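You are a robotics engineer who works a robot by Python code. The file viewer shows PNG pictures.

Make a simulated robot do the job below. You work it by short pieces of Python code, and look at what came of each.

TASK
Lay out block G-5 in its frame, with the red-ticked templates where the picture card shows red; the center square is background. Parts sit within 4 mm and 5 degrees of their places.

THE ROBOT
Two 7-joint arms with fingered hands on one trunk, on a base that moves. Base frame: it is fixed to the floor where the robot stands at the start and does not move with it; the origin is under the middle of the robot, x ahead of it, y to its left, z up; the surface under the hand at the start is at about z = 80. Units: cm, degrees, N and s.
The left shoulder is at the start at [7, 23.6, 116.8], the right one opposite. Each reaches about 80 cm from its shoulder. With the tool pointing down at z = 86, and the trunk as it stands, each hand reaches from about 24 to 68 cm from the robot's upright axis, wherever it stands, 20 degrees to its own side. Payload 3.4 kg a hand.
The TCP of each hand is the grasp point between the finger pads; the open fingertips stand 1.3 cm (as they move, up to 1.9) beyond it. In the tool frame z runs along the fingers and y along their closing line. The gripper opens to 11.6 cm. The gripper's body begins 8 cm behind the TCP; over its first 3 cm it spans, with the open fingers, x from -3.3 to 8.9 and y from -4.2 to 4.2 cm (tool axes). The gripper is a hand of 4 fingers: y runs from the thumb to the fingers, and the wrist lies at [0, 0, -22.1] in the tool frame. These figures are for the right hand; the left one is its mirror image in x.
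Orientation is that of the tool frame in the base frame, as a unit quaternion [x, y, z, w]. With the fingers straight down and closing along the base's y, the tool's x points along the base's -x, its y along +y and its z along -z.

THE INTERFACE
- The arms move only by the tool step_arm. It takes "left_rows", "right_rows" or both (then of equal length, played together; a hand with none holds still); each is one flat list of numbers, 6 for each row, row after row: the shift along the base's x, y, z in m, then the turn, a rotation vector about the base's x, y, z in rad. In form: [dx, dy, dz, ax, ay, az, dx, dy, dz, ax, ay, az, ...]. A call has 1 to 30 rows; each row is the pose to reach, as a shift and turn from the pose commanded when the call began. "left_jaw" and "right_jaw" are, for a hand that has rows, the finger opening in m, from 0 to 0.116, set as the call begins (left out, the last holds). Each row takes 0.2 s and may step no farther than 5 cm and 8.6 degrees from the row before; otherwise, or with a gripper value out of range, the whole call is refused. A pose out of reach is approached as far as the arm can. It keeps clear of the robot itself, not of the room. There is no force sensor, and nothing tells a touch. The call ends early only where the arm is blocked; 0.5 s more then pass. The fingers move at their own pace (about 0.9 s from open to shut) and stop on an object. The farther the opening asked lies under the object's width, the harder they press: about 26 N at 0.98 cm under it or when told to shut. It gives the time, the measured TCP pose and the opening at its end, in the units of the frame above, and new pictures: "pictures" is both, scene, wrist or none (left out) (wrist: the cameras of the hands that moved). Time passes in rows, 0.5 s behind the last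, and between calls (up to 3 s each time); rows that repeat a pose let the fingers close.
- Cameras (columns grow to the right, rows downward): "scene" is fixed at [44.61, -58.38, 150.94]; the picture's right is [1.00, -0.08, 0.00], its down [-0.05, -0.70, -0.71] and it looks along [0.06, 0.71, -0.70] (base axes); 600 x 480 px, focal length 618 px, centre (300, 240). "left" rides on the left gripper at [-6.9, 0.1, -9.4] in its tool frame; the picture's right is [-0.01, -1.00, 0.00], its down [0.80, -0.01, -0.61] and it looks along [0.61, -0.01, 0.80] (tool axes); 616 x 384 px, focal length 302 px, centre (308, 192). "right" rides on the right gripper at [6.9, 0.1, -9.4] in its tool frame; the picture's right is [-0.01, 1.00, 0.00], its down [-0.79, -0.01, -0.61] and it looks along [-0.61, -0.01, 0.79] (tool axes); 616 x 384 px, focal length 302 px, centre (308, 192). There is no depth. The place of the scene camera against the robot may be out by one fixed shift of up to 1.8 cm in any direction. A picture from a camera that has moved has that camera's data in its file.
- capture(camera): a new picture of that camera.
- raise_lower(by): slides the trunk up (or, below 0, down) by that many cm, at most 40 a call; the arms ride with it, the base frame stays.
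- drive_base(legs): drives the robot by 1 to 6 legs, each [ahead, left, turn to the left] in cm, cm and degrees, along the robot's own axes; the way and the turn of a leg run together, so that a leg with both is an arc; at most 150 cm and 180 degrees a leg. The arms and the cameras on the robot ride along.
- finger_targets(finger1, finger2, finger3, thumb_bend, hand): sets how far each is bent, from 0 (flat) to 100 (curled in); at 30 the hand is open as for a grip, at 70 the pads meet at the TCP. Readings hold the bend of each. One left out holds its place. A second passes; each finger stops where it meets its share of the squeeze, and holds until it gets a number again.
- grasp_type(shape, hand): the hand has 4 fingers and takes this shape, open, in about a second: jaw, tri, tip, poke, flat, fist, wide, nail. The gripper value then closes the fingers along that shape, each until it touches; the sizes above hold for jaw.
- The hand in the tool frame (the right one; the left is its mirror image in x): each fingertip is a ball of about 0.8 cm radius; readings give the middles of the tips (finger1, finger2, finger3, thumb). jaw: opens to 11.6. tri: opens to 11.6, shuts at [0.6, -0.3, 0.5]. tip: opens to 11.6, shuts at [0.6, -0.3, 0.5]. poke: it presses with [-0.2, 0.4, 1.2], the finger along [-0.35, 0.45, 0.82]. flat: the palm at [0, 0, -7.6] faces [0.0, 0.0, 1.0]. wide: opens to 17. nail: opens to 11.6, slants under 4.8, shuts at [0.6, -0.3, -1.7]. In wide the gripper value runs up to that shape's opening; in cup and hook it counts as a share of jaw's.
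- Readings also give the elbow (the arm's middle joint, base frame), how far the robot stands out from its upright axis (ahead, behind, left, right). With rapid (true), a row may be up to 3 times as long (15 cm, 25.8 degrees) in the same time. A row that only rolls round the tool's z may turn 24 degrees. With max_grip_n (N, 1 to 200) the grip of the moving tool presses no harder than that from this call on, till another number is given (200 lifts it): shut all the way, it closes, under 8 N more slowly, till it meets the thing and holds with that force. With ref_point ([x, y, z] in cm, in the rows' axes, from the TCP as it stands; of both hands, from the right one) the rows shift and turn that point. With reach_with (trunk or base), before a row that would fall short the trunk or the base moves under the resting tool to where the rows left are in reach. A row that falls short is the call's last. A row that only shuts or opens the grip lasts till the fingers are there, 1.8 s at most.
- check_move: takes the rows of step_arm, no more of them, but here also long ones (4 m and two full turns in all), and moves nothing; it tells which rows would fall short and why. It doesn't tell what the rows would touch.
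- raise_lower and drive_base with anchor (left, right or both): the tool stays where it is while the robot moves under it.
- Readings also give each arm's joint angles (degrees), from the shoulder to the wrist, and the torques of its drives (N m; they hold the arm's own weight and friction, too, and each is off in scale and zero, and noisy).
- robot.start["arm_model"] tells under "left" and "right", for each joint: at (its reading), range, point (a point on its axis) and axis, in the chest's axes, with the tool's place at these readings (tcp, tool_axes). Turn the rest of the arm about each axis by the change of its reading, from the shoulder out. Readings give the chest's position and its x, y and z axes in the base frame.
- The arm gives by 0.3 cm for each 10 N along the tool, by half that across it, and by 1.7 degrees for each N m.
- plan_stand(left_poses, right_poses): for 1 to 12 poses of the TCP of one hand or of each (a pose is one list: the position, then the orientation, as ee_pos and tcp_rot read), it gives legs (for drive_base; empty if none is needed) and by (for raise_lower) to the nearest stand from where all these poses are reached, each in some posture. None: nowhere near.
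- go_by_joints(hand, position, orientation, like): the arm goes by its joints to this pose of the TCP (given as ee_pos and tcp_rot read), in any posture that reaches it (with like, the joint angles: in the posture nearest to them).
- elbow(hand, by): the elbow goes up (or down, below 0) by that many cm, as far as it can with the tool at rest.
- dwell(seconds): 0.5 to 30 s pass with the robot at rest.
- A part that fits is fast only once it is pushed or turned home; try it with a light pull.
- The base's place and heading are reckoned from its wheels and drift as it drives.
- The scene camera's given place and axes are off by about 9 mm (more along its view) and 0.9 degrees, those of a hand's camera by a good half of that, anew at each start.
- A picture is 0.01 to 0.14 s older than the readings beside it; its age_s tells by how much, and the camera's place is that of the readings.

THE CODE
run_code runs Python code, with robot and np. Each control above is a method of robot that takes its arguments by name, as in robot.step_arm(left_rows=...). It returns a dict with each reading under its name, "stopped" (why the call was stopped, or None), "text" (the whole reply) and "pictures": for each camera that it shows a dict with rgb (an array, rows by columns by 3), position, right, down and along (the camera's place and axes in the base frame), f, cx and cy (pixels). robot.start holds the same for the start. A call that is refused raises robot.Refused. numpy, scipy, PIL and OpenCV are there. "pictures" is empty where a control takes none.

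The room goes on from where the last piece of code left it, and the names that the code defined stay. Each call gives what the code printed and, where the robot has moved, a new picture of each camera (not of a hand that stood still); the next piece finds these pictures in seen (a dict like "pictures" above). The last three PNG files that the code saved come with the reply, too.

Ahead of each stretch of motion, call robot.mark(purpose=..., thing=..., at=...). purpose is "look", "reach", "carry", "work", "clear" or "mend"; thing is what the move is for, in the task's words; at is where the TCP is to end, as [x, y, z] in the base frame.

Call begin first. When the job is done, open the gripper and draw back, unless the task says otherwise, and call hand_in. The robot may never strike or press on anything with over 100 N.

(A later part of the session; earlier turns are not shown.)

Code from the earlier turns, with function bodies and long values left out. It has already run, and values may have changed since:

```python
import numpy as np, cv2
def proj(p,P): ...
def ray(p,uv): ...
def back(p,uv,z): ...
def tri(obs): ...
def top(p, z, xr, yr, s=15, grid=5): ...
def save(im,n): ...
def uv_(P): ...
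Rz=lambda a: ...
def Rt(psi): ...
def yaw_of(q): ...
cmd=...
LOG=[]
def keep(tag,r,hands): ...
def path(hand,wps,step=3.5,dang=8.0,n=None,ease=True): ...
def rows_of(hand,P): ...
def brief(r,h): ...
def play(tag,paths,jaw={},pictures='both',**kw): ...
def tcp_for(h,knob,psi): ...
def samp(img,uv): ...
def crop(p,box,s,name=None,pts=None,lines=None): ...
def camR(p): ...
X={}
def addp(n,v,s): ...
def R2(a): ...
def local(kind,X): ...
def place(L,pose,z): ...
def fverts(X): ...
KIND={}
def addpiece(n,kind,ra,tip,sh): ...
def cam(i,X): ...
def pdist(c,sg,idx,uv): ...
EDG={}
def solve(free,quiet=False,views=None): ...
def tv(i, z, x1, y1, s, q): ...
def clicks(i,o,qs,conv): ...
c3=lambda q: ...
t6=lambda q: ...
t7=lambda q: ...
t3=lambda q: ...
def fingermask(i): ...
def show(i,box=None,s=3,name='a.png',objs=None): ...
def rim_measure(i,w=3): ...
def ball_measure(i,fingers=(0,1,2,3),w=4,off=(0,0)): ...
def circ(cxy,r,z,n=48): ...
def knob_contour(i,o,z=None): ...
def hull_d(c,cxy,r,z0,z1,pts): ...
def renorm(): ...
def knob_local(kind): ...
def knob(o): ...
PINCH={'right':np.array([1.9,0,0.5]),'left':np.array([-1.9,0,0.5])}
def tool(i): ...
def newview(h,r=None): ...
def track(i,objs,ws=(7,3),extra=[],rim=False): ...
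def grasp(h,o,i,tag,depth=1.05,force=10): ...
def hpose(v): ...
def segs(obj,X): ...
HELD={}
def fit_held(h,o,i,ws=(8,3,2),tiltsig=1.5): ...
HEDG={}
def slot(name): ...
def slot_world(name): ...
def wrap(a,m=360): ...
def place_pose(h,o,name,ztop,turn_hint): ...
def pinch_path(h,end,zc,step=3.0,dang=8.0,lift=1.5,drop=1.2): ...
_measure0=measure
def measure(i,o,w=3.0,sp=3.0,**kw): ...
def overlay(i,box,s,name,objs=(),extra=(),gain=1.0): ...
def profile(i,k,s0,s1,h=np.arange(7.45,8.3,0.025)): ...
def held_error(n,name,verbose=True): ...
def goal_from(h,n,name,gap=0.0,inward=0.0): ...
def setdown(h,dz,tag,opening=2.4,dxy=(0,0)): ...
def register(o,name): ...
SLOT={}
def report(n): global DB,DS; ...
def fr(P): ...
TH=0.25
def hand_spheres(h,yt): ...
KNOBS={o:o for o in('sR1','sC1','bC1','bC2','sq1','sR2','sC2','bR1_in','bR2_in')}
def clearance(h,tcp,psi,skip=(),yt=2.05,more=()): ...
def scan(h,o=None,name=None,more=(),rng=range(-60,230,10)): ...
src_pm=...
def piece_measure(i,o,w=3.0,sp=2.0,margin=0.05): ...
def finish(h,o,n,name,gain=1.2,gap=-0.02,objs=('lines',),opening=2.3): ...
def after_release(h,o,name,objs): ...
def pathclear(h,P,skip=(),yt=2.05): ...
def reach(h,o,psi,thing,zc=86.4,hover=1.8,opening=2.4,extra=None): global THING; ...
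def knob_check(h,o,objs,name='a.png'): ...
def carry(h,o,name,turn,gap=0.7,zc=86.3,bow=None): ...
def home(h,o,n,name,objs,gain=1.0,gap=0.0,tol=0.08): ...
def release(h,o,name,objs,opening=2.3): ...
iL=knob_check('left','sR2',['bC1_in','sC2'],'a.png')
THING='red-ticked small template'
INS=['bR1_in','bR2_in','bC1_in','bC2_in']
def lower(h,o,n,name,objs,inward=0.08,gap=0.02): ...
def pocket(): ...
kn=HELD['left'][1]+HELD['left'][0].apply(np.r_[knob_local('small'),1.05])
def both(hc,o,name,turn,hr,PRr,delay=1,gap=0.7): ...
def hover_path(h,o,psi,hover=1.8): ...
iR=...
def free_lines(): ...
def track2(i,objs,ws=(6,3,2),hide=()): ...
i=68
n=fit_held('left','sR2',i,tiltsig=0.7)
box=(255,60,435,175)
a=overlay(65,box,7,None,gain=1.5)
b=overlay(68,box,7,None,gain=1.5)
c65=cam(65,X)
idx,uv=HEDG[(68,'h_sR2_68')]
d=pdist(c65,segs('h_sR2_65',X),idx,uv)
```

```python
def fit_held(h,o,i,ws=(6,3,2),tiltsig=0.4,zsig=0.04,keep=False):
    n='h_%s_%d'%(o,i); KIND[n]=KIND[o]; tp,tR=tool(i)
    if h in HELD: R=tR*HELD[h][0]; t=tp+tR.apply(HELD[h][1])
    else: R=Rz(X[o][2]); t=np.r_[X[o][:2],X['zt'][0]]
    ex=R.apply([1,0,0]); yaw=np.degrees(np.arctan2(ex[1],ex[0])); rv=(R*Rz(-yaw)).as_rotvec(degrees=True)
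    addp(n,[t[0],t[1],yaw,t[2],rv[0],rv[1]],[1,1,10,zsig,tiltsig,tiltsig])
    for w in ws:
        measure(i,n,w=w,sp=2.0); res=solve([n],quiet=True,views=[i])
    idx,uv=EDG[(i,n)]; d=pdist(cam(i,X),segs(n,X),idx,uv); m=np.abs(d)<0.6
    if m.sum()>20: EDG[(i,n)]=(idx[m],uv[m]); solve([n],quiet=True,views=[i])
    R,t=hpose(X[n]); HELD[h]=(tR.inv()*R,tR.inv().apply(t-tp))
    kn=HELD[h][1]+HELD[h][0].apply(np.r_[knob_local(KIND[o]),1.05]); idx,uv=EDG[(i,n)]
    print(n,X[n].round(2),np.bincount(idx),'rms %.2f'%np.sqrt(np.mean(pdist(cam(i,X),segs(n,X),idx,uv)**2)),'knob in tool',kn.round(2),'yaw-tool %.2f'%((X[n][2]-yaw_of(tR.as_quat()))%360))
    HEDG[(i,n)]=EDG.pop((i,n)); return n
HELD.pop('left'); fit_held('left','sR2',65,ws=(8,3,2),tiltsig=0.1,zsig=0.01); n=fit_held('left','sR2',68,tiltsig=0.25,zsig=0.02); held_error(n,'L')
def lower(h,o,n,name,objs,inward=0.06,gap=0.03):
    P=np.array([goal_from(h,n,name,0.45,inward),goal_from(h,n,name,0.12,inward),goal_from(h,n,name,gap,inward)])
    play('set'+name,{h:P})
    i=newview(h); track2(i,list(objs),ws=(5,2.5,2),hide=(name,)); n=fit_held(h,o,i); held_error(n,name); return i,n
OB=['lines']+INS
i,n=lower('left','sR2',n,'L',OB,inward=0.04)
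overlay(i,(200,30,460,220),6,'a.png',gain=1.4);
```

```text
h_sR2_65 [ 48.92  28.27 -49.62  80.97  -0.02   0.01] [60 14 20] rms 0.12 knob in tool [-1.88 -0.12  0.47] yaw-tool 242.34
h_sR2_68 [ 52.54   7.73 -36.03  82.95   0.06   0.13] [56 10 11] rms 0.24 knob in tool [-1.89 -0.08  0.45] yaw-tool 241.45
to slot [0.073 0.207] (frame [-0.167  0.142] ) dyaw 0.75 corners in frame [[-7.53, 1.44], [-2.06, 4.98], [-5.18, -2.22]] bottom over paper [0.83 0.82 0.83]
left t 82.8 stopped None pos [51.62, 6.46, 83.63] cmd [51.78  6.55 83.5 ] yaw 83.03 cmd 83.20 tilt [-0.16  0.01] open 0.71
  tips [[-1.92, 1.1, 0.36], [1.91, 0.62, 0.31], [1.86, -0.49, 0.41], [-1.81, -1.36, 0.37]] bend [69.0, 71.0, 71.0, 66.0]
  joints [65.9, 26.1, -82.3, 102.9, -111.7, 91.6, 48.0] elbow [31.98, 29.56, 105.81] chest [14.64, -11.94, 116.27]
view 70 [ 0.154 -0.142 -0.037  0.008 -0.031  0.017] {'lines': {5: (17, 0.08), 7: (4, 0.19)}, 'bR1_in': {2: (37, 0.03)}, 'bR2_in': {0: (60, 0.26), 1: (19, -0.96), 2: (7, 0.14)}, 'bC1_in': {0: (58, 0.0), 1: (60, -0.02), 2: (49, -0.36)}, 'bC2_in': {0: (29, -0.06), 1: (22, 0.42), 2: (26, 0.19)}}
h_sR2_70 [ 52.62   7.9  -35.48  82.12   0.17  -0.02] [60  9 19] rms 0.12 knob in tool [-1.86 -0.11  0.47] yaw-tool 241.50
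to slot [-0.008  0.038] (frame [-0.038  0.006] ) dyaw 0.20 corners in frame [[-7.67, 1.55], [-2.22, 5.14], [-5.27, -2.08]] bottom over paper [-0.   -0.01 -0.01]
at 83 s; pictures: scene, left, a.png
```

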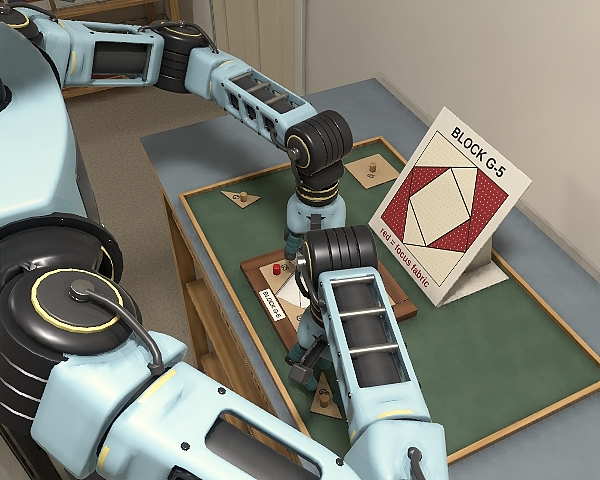

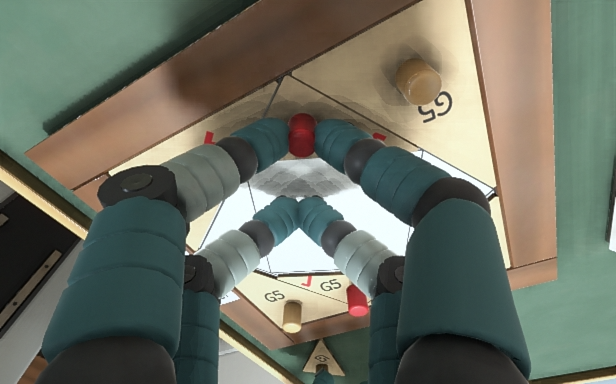

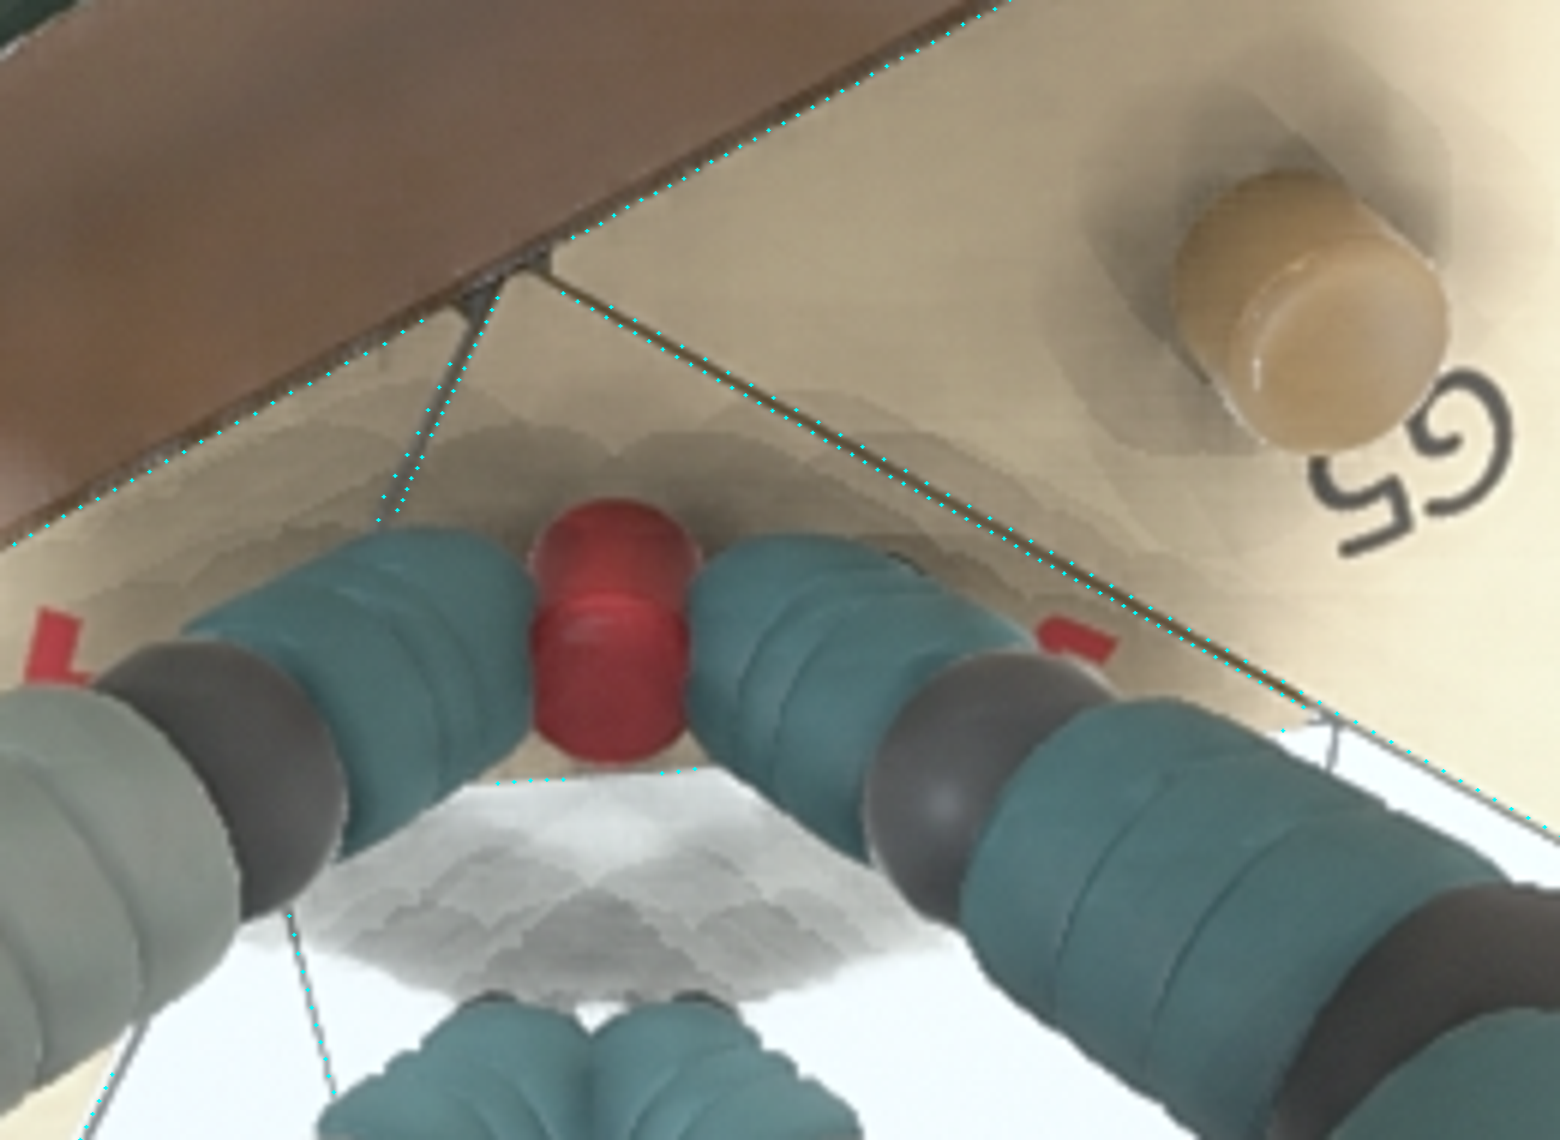

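```python
def after_release(h,o,name,objs):
    i=newview(h); track2(i,list(objs),ws=(5,2.5,2),hide=(name,)); m=register(o,name)
    for w in(4,2): measure(i,m,w); solve([m],quiet=True,views=[i])
    report(m); idx,uv=EDG[(i,m)]; print('rms %.2f'%np.sqrt(np.mean(pdist(cam(i,X),segs(m,X),idx,uv)**2)),np.bincount(idx))
    HELD.pop(h); KNOBS.pop(o); KNOBS[m]=m; pocket(); return i
def home(h,o,n,name,objs,gain=1.0,gap=0.0,tol=0.08):
    g=goal_from(h,n,name,gap); d,dy,_=held_error(n,name,False); g[:2]+=(gain-1)*d
    g0=g.copy(); g0[:2]-=0.6*d; g0[2]+=0.04
    play('home'+name,{h:np.array([g0,g])})
    i=newview(h); track2(i,list(objs),ws=(5,2.5,2),hide=(name,)); n=fit_held(h,o,i); d,dy,kn=held_error(n,name)
    return n,(np.linalg.norm(d)<tol and abs(dy)<0.7 and kn[2]-TH-X['zp'][0]<0.13)
i=release('left','sR2','L',OB); overlay(i,(200,30,460,220),5,'a.png',gain=1.4)
THING='plain small template'
robot.mark(purpose='reach',thing=THING,at=[float(x) for x in (cmd['right'][0]-[0,0,1.8]).round(1)])
r=grasp('right','sC1',iR,'gripS3',depth=1.1)
i=newview('right'); n=fit_held('right','sC1',i,ws=(8,3,2),tiltsig=0.2,zsig=0.02); print(tool(i)[0],X['sC1'])
```

```text
left t 83.9 stopped None pos [51.62, 6.47, 83.63] cmd [51.78  6.55 83.5 ] yaw 83.03 cmd 83.20 tilt [-0.16  0.01] open 2.46
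  tips [[-1.93, 1.89, 0.38], [1.84, 1.89, 0.4], [1.96, -1.91, 0.4], [-1.88, -2.02, 0.46]] bend [62.0, 63.0, 63.0, 61.0]
  joints [65.9, 26.1, -82.3, 102.9, -111.7, 91.6, 48.0] elbow [31.98, 29.56, 105.81] chest [14.64, -11.94, 116.27]
view 72 [ 0.213 -0.179 -0.043  0.001 -0.035  0.018] {'lines': {5: (23, -0.07), 7: (10, 0.25)}, 'bR1_in': {0: (11, -0.02), 1: (10, 0.29)}, 'bR2_in': {0: (60, 0.29), 1: (22, -0.94), 2: (15, 0.02)}, 'bC1_in': {0: (58, 0.03), 1: (49, 0.01), 2: (49, -0.31)}, 'bC2_in': {0: (40, -0.04), 1: (38, 0.19), 2: (26, 0.27)}}
sR2_in L off nominal (frame axes) [-0.103  0.023] deg -0.13 [[-7.69, 1.55], [-2.25, 5.15], [-5.29, -2.07]]
rms 0.12 [51 26 20]
pocket edges beyond the printed line (tip end, short end) {'R': array([0.027, 0.199]), 'L': array([0.106, 0.128])}
shift [ 0.02  0.01 -1.82]
right t 84.9 stopped None pos [51.96, -15.22, 82.57] cmd [ 51.92 -15.09  82.5 ] yaw 55.28 cmd 55.00 tilt [0. 0.] open 2.33
  tips [[1.92, 1.88, 0.41], [-1.89, 2.0, 0.5], [-1.88, -2.04, 0.48], [1.93, -2.08, 0.46]] bend [62.0, 62.0, 62.0, 62.0]
  joints [60.6, 54.6, -83.5, 129.0, -114.4, 87.0, 129.0] elbow [51.17, -45.71, 107.91] chest [14.64, -11.94, 116.27]
right t 86.3 stopped None pos [51.98, -15.22, 82.56] cmd [ 51.92 -15.09  82.5 ] yaw 55.28 cmd 55.00 tilt [0.1  0.05] open 0.37
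  tips [[1.89, 1.23, 0.44], [-1.89, 0.59, 0.36], [-1.93, -0.5, 0.41], [1.94, -1.03, 0.4]] bend [67.0, 71.0, 71.0, 68.0]
  joints [60.6, 54.6, -83.5, 129.0, -114.4, 86.9, 129.0] elbow [51.17, -45.71, 107.91] chest [14.64, -11.94, 116.27]
h_sC1_74 [ 51.03 -15.99  69.33  80.96  -0.13  -0.04] [29 41 59] rms 0.11 knob in tool [1.8  0.08 0.61] yaw-tool 14.08
[ 51.951 -15.195  82.615] [ 50.967 -16.014  69.847]
at 86 s; pictures: scene, right, left, a.png
```

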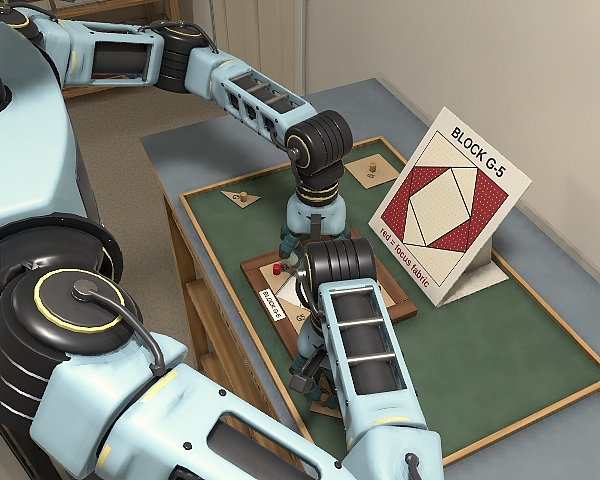

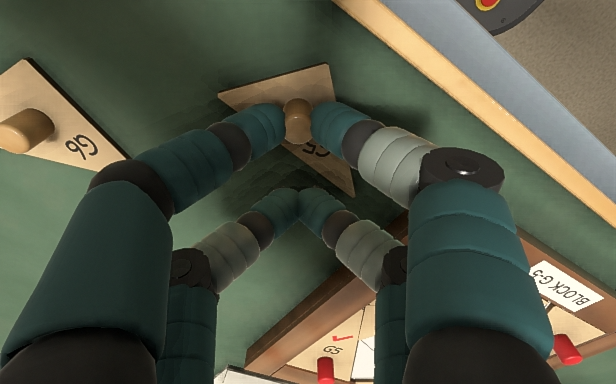

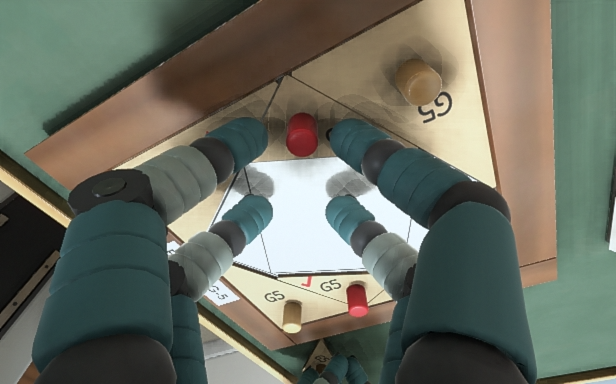

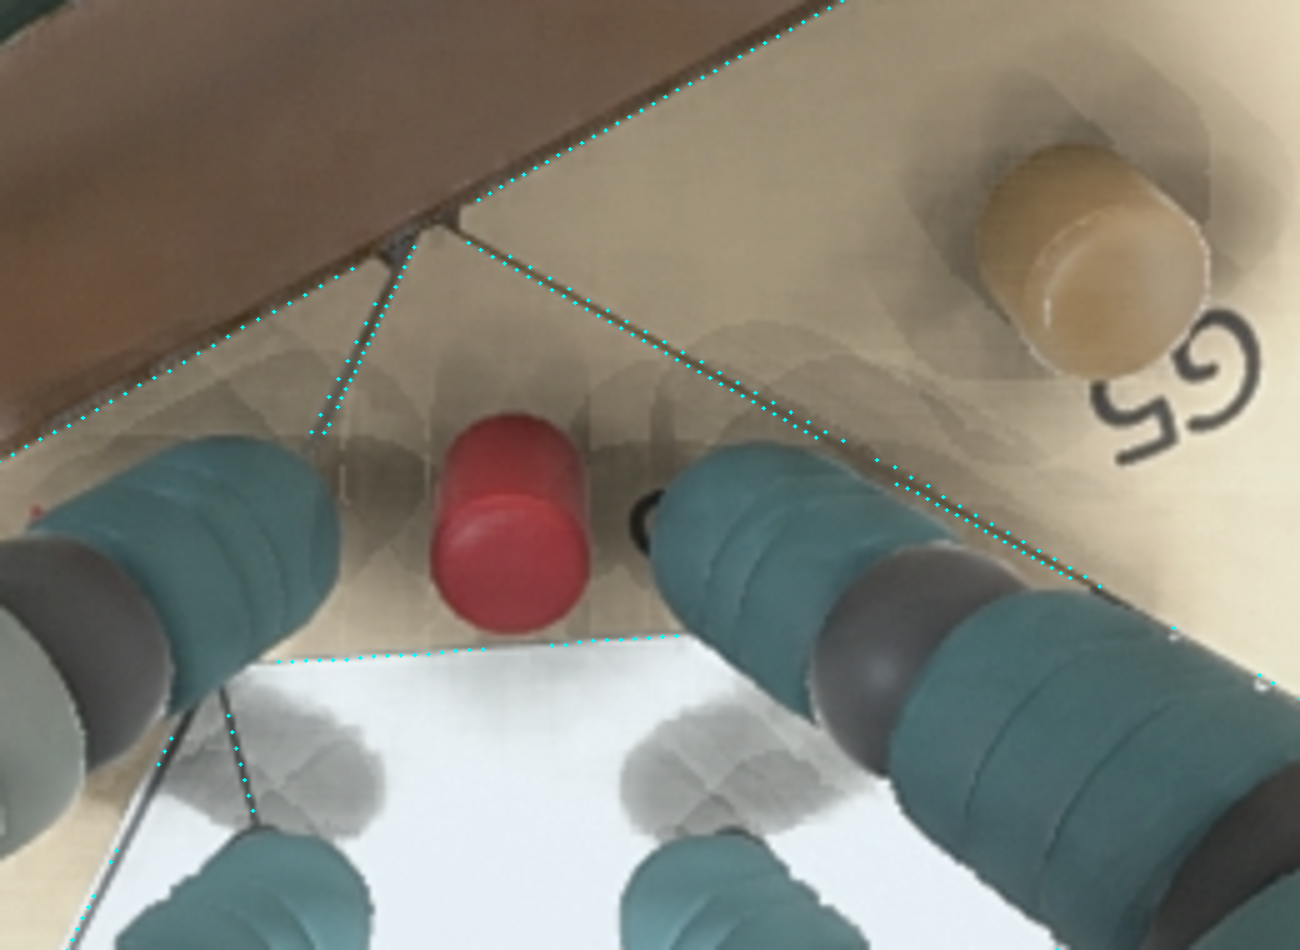

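```python
r=both('right','sC1','B',-15,'left',hover_path('left','sC2',75),delay=0)
if r:
    iL=knob_check('left','sC2',[],'b.png')
    OB=['lines']+INS+['sR1_in','sR2_in']
    i=newview('right'); track2(i,OB,hide=('B',)); n=fit_held('right','sC1',i); held_error(n,'B'); print(tool(i)[0])
    overlay(i,(60,0,616,330),3,'a.png',gain=1.3);
```

```text
14 [48.789  2.777 84.481 40.646] hands apart 21.6 {'frame': 1.0, 'tray': 2.1, 'bR2_in': 1.9, 'bC2_in': 1.4, 'sR1_in': 1.8} {'frame': 0.6, 'sC2': 1.2, 'bR2_in': 2.1, 'bC1_in': 1.2, 'sR2_in': 0.6} every row is in reach
right t 90.4 stopped None pos [48.75, 2.67, 84.53] cmd [48.79  2.78 84.48] yaw 40.86 cmd 40.65 tilt [-0.17 -0.19] open 0.26
  tips [[1.85, 1.27, 0.51], [-1.89, 0.59, 0.36], [-1.88, -0.62, 0.4], [1.92, -1.11, 0.57]] bend [67.0, 71.0, 71.0, 69.0]
  joints [65.3, 15.5, -83.5, 102.9, -113.3, 94.8, 154.4] elbow [53.56, -27.42, 105.43] chest [14.54, -11.73, 116.45]
left t 90.4 stopped None pos [40.29, 22.67, 84.27] cmd [40.41 22.85 84.32] yaw 75.21 cmd 75.00 tilt [-0.18 -0.14] open 2.36
  tips [[-1.93, 1.89, 0.38], [1.89, 2.0, 0.55], [1.94, -1.91, 0.51], [-1.88, -2.02, 0.46]] bend [62.0, 62.0, 62.0, 61.0]
  joints [60.3, 68.5, -78.1, 127.7, -108.1, 84.0, 24.1] elbow [15.16, 39.42, 110.88] chest [14.54, -11.73, 116.45]
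view 77 [ 0.008  0.007  0.    -0.013  0.035  0.075] {'sC2': ([40, 40, 31], 0.06)}
[40.361 22.718 84.365] [40.407 22.853 84.317] knob top in tool [-2.05  -0.02   1.892]
view 76 [-0.082 -0.126 -0.087 -0.046  0.038  0.004] {'lines': {7: (12, 0.33)}, 'bR1_in': {0: (25, -0.07), 1: (5, 0.4)}, 'bR2_in': {0: (24, 0.2), 1: (23, -0.09), 2: (60, 0.17)}, 'bC1_in': {0: (40, 0.16), 1: (36, 0.26), 2: (24, -0.38)}, 'bC2_in': {0: (39, -0.02), 1: (60, 0.1), 2: (50, -0.03)}, 'sR1_in': {0: (60, -0.17), 1: (11, -0.66), 2: (15, 0.25)}, 'sR2_in': {0: (29, 0.27), 1: (37, 0.65), 2: (7, 0.02)}}
h_sC1_76 [47.57  2.2  54.69 82.79 -0.51  0.38] [29 21 58] rms 0.17 knob in tool [1.78 0.11 0.66] yaw-tool 13.97
to slot [0.123 0.046] (frame [0.001 0.131] ) dyaw 0.03 corners in frame [[-1.55, -7.84], [-5.16, -2.41], [2.07, -5.43]] bottom over paper [0.69 0.61 0.68]
[48.677  2.714 84.498]
at 90 s; pictures: scene, right, left, b.png, a.png
```

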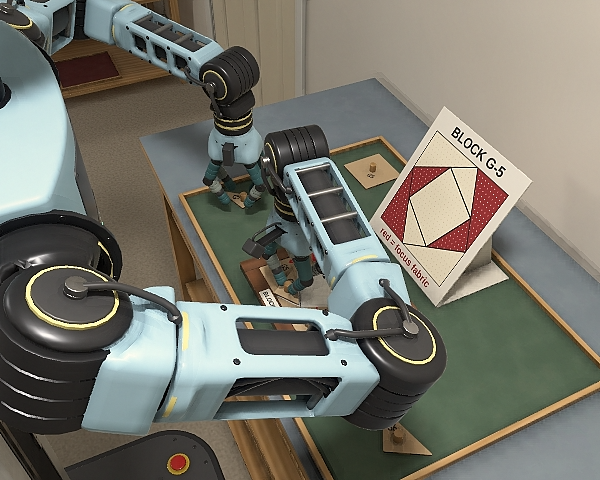

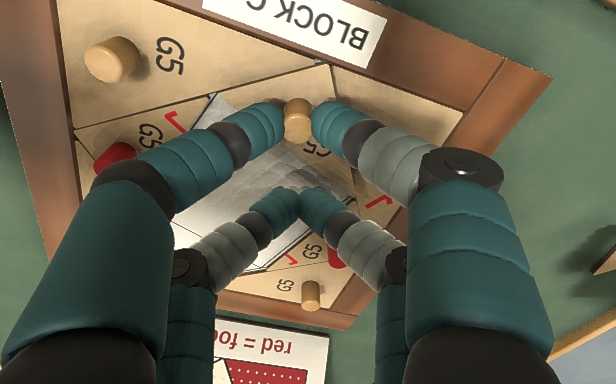

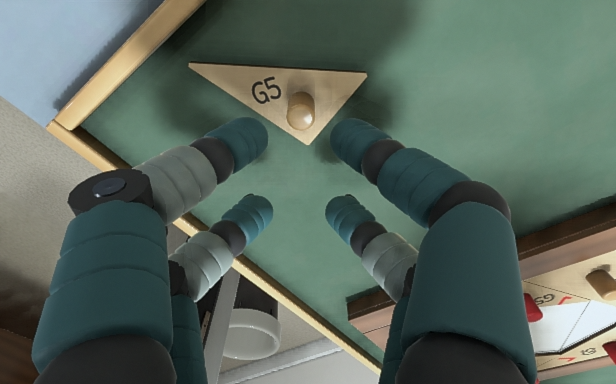

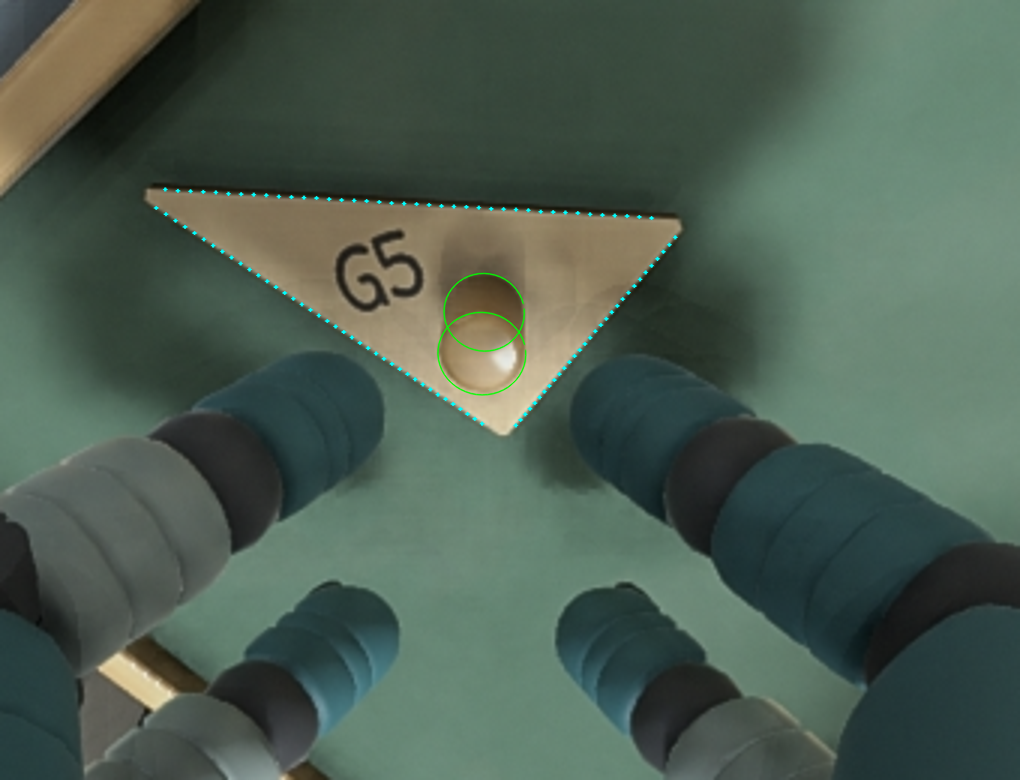

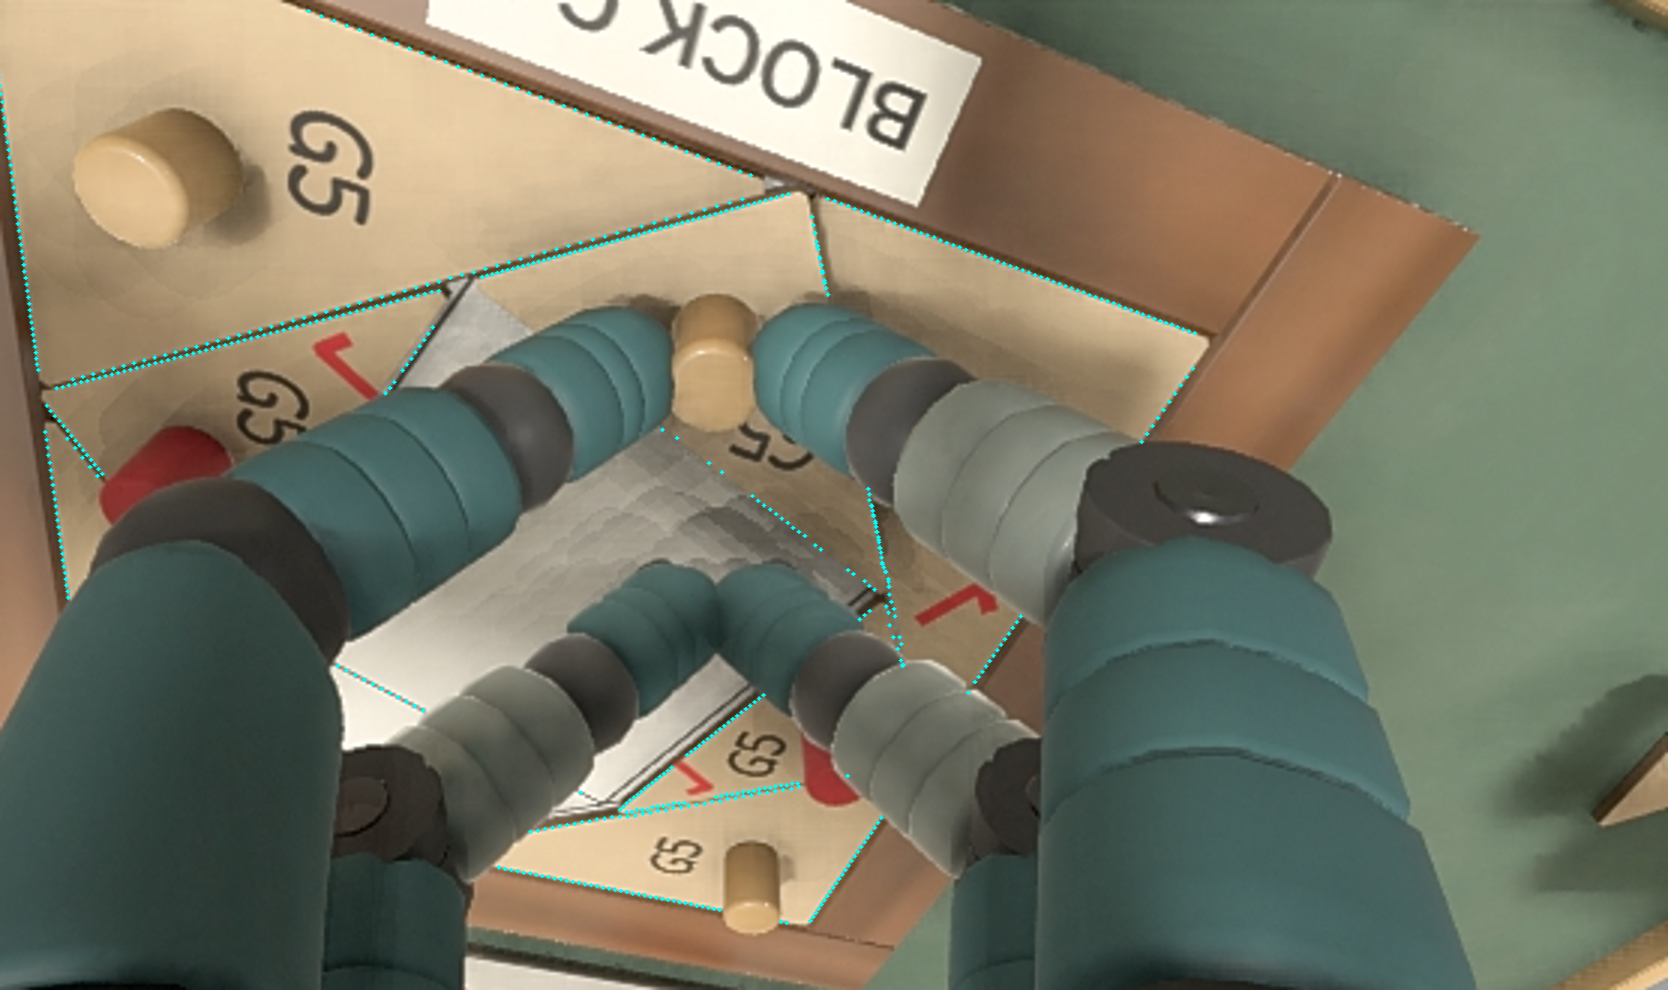

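```python
i,n=lower('right','sC1',n,'B',OB,inward=0.06)
overlay(i,(180,30,420,230),6,'a.png',gain=1.4);
```

```text
right t 91.5 stopped None pos [48.91, 2.74, 83.99] cmd [48.99  2.84 83.84] yaw 40.86 cmd 40.68 tilt [-0.17 -0.19] open 0.26
  tips [[1.85, 1.27, 0.51], [-1.89, 0.59, 0.36], [-1.88, -0.62, 0.4], [1.92, -1.11, 0.57]] bend [67.0, 71.0, 71.0, 69.0]
  joints [64.9, 15.5, -83.9, 102.2, -113.8, 94.1, 153.8] elbow [54.0, -27.24, 105.25] chest [14.53, -11.72, 116.45]
view 79 [-0.147 -0.127 -0.095 -0.065 -0.007 -0.015] {'lines': {7: (11, 0.35)}, 'bR1_in': {0: (27, -0.07), 1: (5, 0.39)}, 'bR2_in': {0: (24, 0.16), 1: (20, -0.64), 2: (60, 0.14)}, 'bC1_in': {0: (43, 0.15), 1: (39, 0.23), 2: (26, -0.44)}, 'bC2_in': {0: (36, -0.09), 1: (60, 0.04), 2: (49, -0.02)}, 'sR1_in': {0: (60, -0.16), 1: (8, -0.47), 2: (15, 0.23)}, 'sR2_in': {0: (29, 0.29), 1: (39, 0.68), 2: (6, 0.32)}}
h_sC1_79 [47.79  2.22 54.72 82.19 -0.52  0.44] [29 21 58] rms 0.13 knob in tool [1.78 0.11 0.67] yaw-tool 14.00
to slot [-0.092  0.02 ] (frame [-0.052 -0.078] ) dyaw 0.01 corners in frame [[-1.5, -7.63], [-5.11, -2.2], [2.12, -5.22]] bottom over paper [0.09 0.01 0.09]
at 92 s; pictures: scene, right, a.png
```

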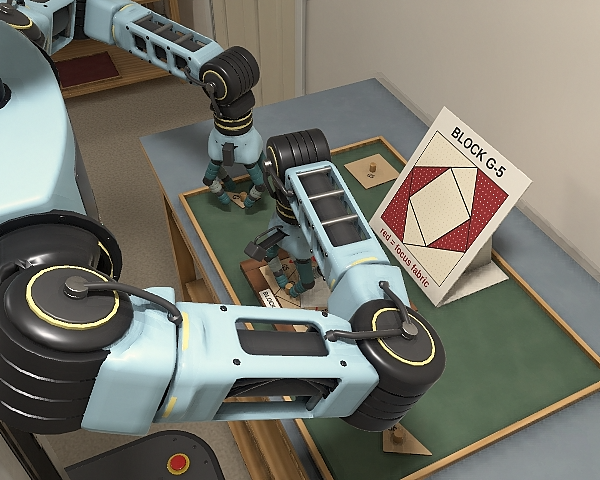

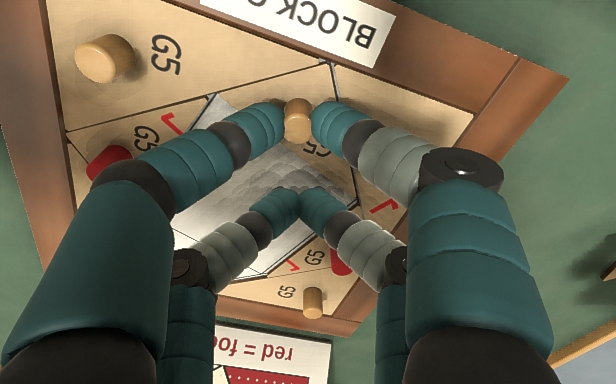

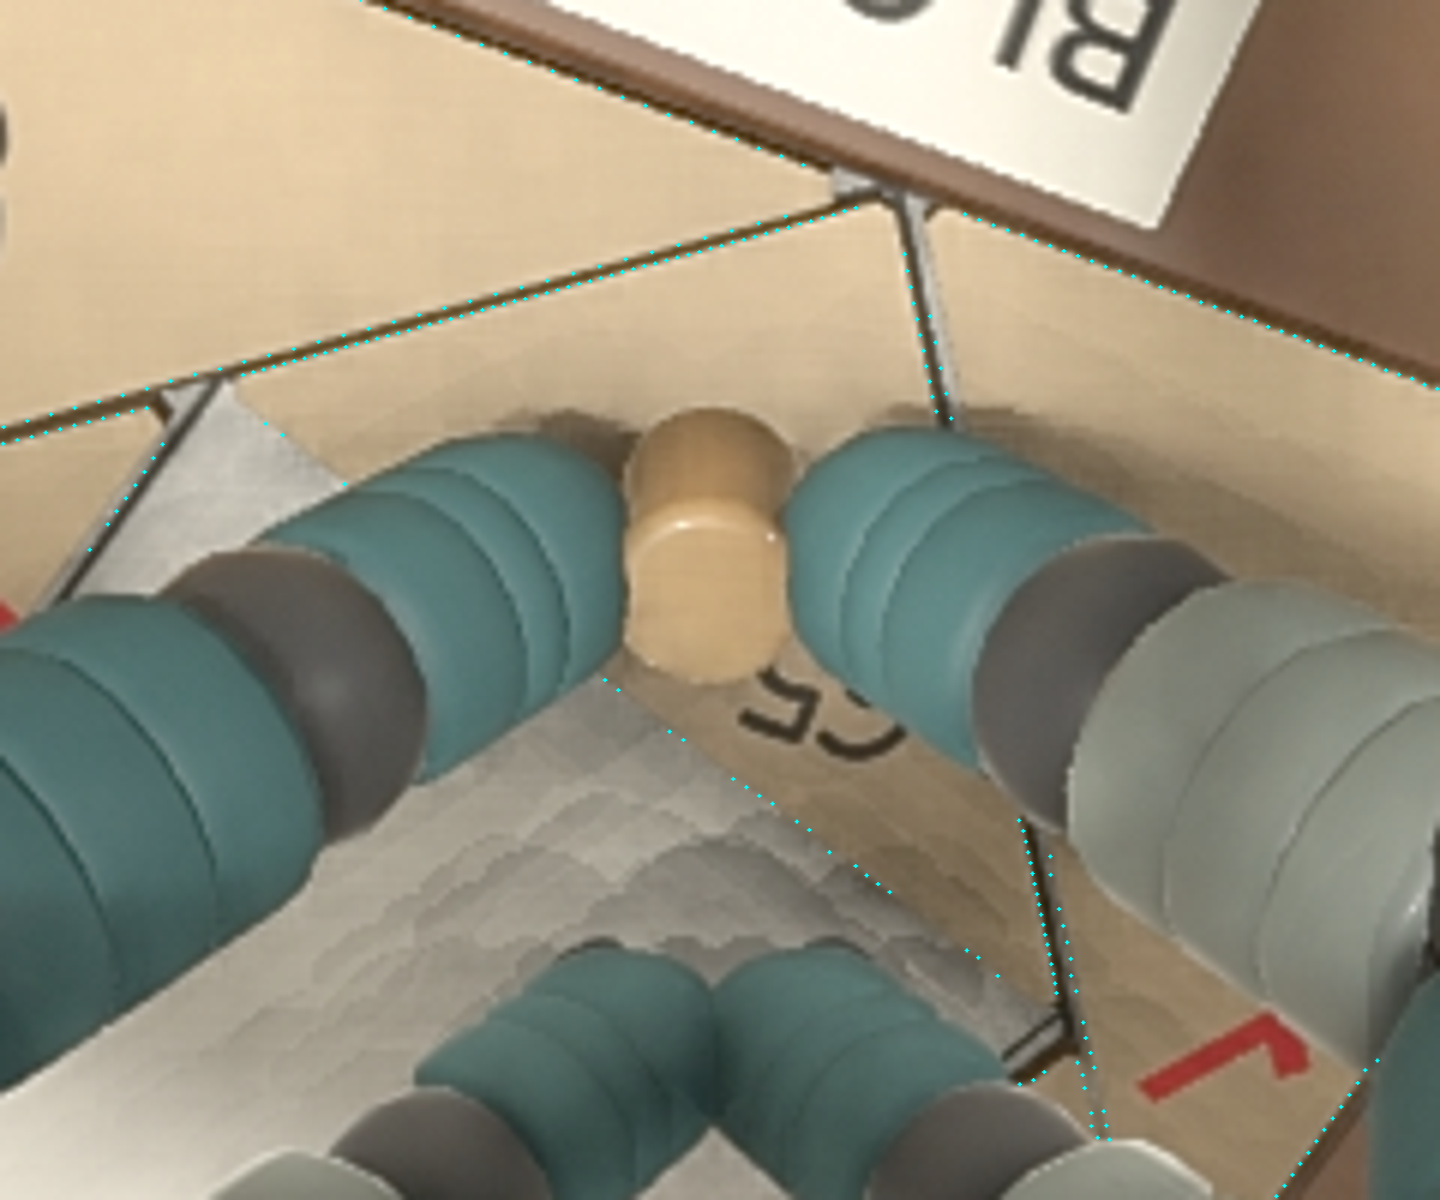

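```python
n,ok=home('right','sC1',n,'B',OB,gain=1.2,gap=0.0,tol=0.06)
if ok: i=release('right','sC1','B',OB)
else: i=int(n.split('_')[-1])
overlay(i,(180,30,420,230),5,'a.png',gain=1.4);
```

```text
right t 92.0 stopped None pos [48.9, 2.69, 83.81] cmd [48.88  2.86 83.77] yaw 40.86 cmd 40.69 tilt [-0.17 -0.19] open 0.26
  tips [[1.85, 1.27, 0.51], [-1.89, 0.59, 0.36], [-1.88, -0.62, 0.4], [1.92, -1.11, 0.57]] bend [67.0, 71.0, 71.0, 69.0]
  joints [64.9, 15.5, -83.9, 102.1, -113.9, 94.0, 153.8] elbow [53.56, -27.48, 105.29] chest [14.54, -11.72, 116.45]
view 81 [-0.112 -0.136 -0.102  0.013  0.058 -0.015] {'lines': {7: (11, 0.34)}, 'bR1_in': {0: (27, -0.07), 1: (5, 0.4)}, 'bR2_in': {0: (23, 0.25), 1: (17, -0.09), 2: (60, 0.13)}, 'bC1_in': {0: (44, 0.18), 1: (40, 0.24), 2: (26, -0.39)}, 'bC2_in': {0: (36, -0.08), 1: (60, -0.01), 2: (49, -0.0)}, 'sR1_in': {0: (60, -0.15), 1: (8, 1.18), 2: (16, 0.21)}, 'sR2_in': {0: (30, 0.27), 1: (38, 0.71), 2: (6, 0.33)}}
h_sC1_81 [47.81  2.24 54.7  82.13 -0.4   0.36] [29 24 58] rms 0.15 knob in tool [1.78 0.11 0.66] yaw-tool 13.99
to slot [-0.117  0.001] (frame [-0.043 -0.108] ) dyaw 0.03 corners in frame [[-1.51, -7.6], [-5.12, -2.17], [2.11, -5.19]] bottom over paper [ 0.03 -0.03  0.03]
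at 92 s; pictures: scene, a.png
```

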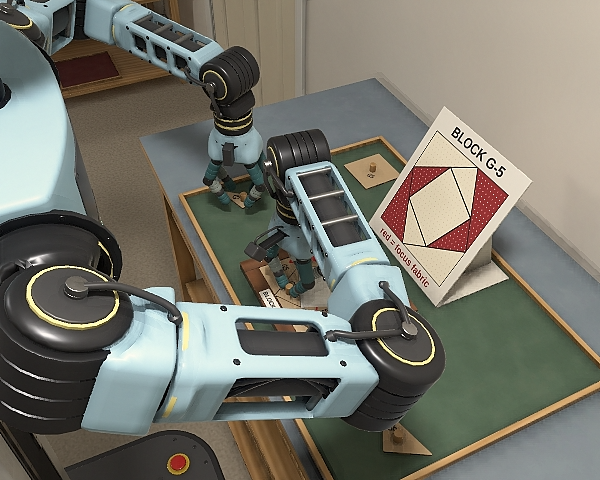

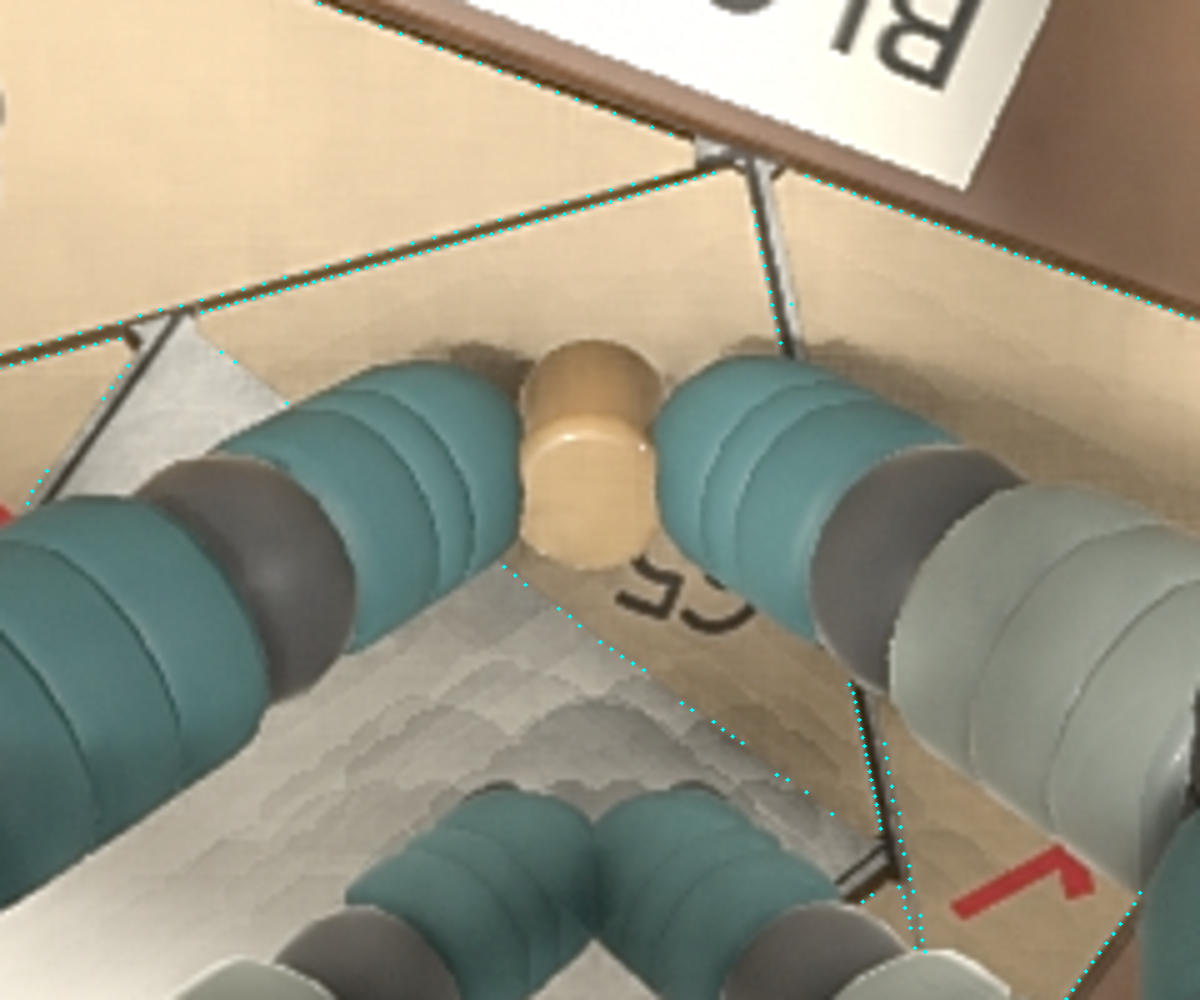

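```python
n,ok=home('right','sC1',n,'B',OB,gain=1.1,gap=0.02,tol=0.06)
if ok: i=release('right','sC1','B',OB)
else: i=int(n.split('_')[-1])
overlay(i,(180,30,420,230),5,'a.png',gain=1.4);
```

```text
right t 92.7 stopped None pos [48.64, 2.73, 83.85] cmd [48.76  2.86 83.78] yaw 40.86 cmd 40.72 tilt [-0.17 -0.19] open 0.26
  tips [[1.85, 1.27, 0.51], [-1.89, 0.59, 0.36], [-1.88, -0.62, 0.4], [1.92, -1.11, 0.57]] bend [67.0, 71.0, 71.0, 69.0]
  joints [64.9, 15.3, -84.0, 102.2, -113.9, 94.1, 154.0] elbow [53.76, -27.18, 104.92] chest [14.54, -11.72, 116.45]
view 83 [-0.085 -0.16  -0.083  0.088 -0.016 -0.039] {'lines': {7: (9, 0.34)}, 'bR1_in': {0: (28, -0.09), 1: (5, 0.41)}, 'bR2_in': {0: (23, 0.18), 1: (16, -0.27), 2: (60, 0.17)}, 'bC1_in': {0: (45, 0.18), 1: (39, 0.21), 2: (28, -0.42)}, 'bC2_in': {0: (38, -0.04), 1: (60, 0.1), 2: (50, -0.02)}, 'sR1_in': {0: (60, -0.16), 1: (8, -0.46), 2: (16, 0.22)}, 'sR2_in': {0: (29, 0.28), 1: (39, 0.65)}}
h_sC1_83 [47.69  2.31 54.77 82.1  -0.13  0.43] [28 43 58] rms 0.15 knob in tool [1.73 0.09 0.73] yaw-tool 14.05
to slot [ 0.002 -0.065] (frame [ 0.061 -0.021] ) dyaw -0.05 corners in frame [[-1.61, -7.69], [-5.23, -2.26], [2.01, -5.28]] bottom over paper [-0.01 -0.05 -0.03]
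at 93 s; pictures: scene, a.png
```

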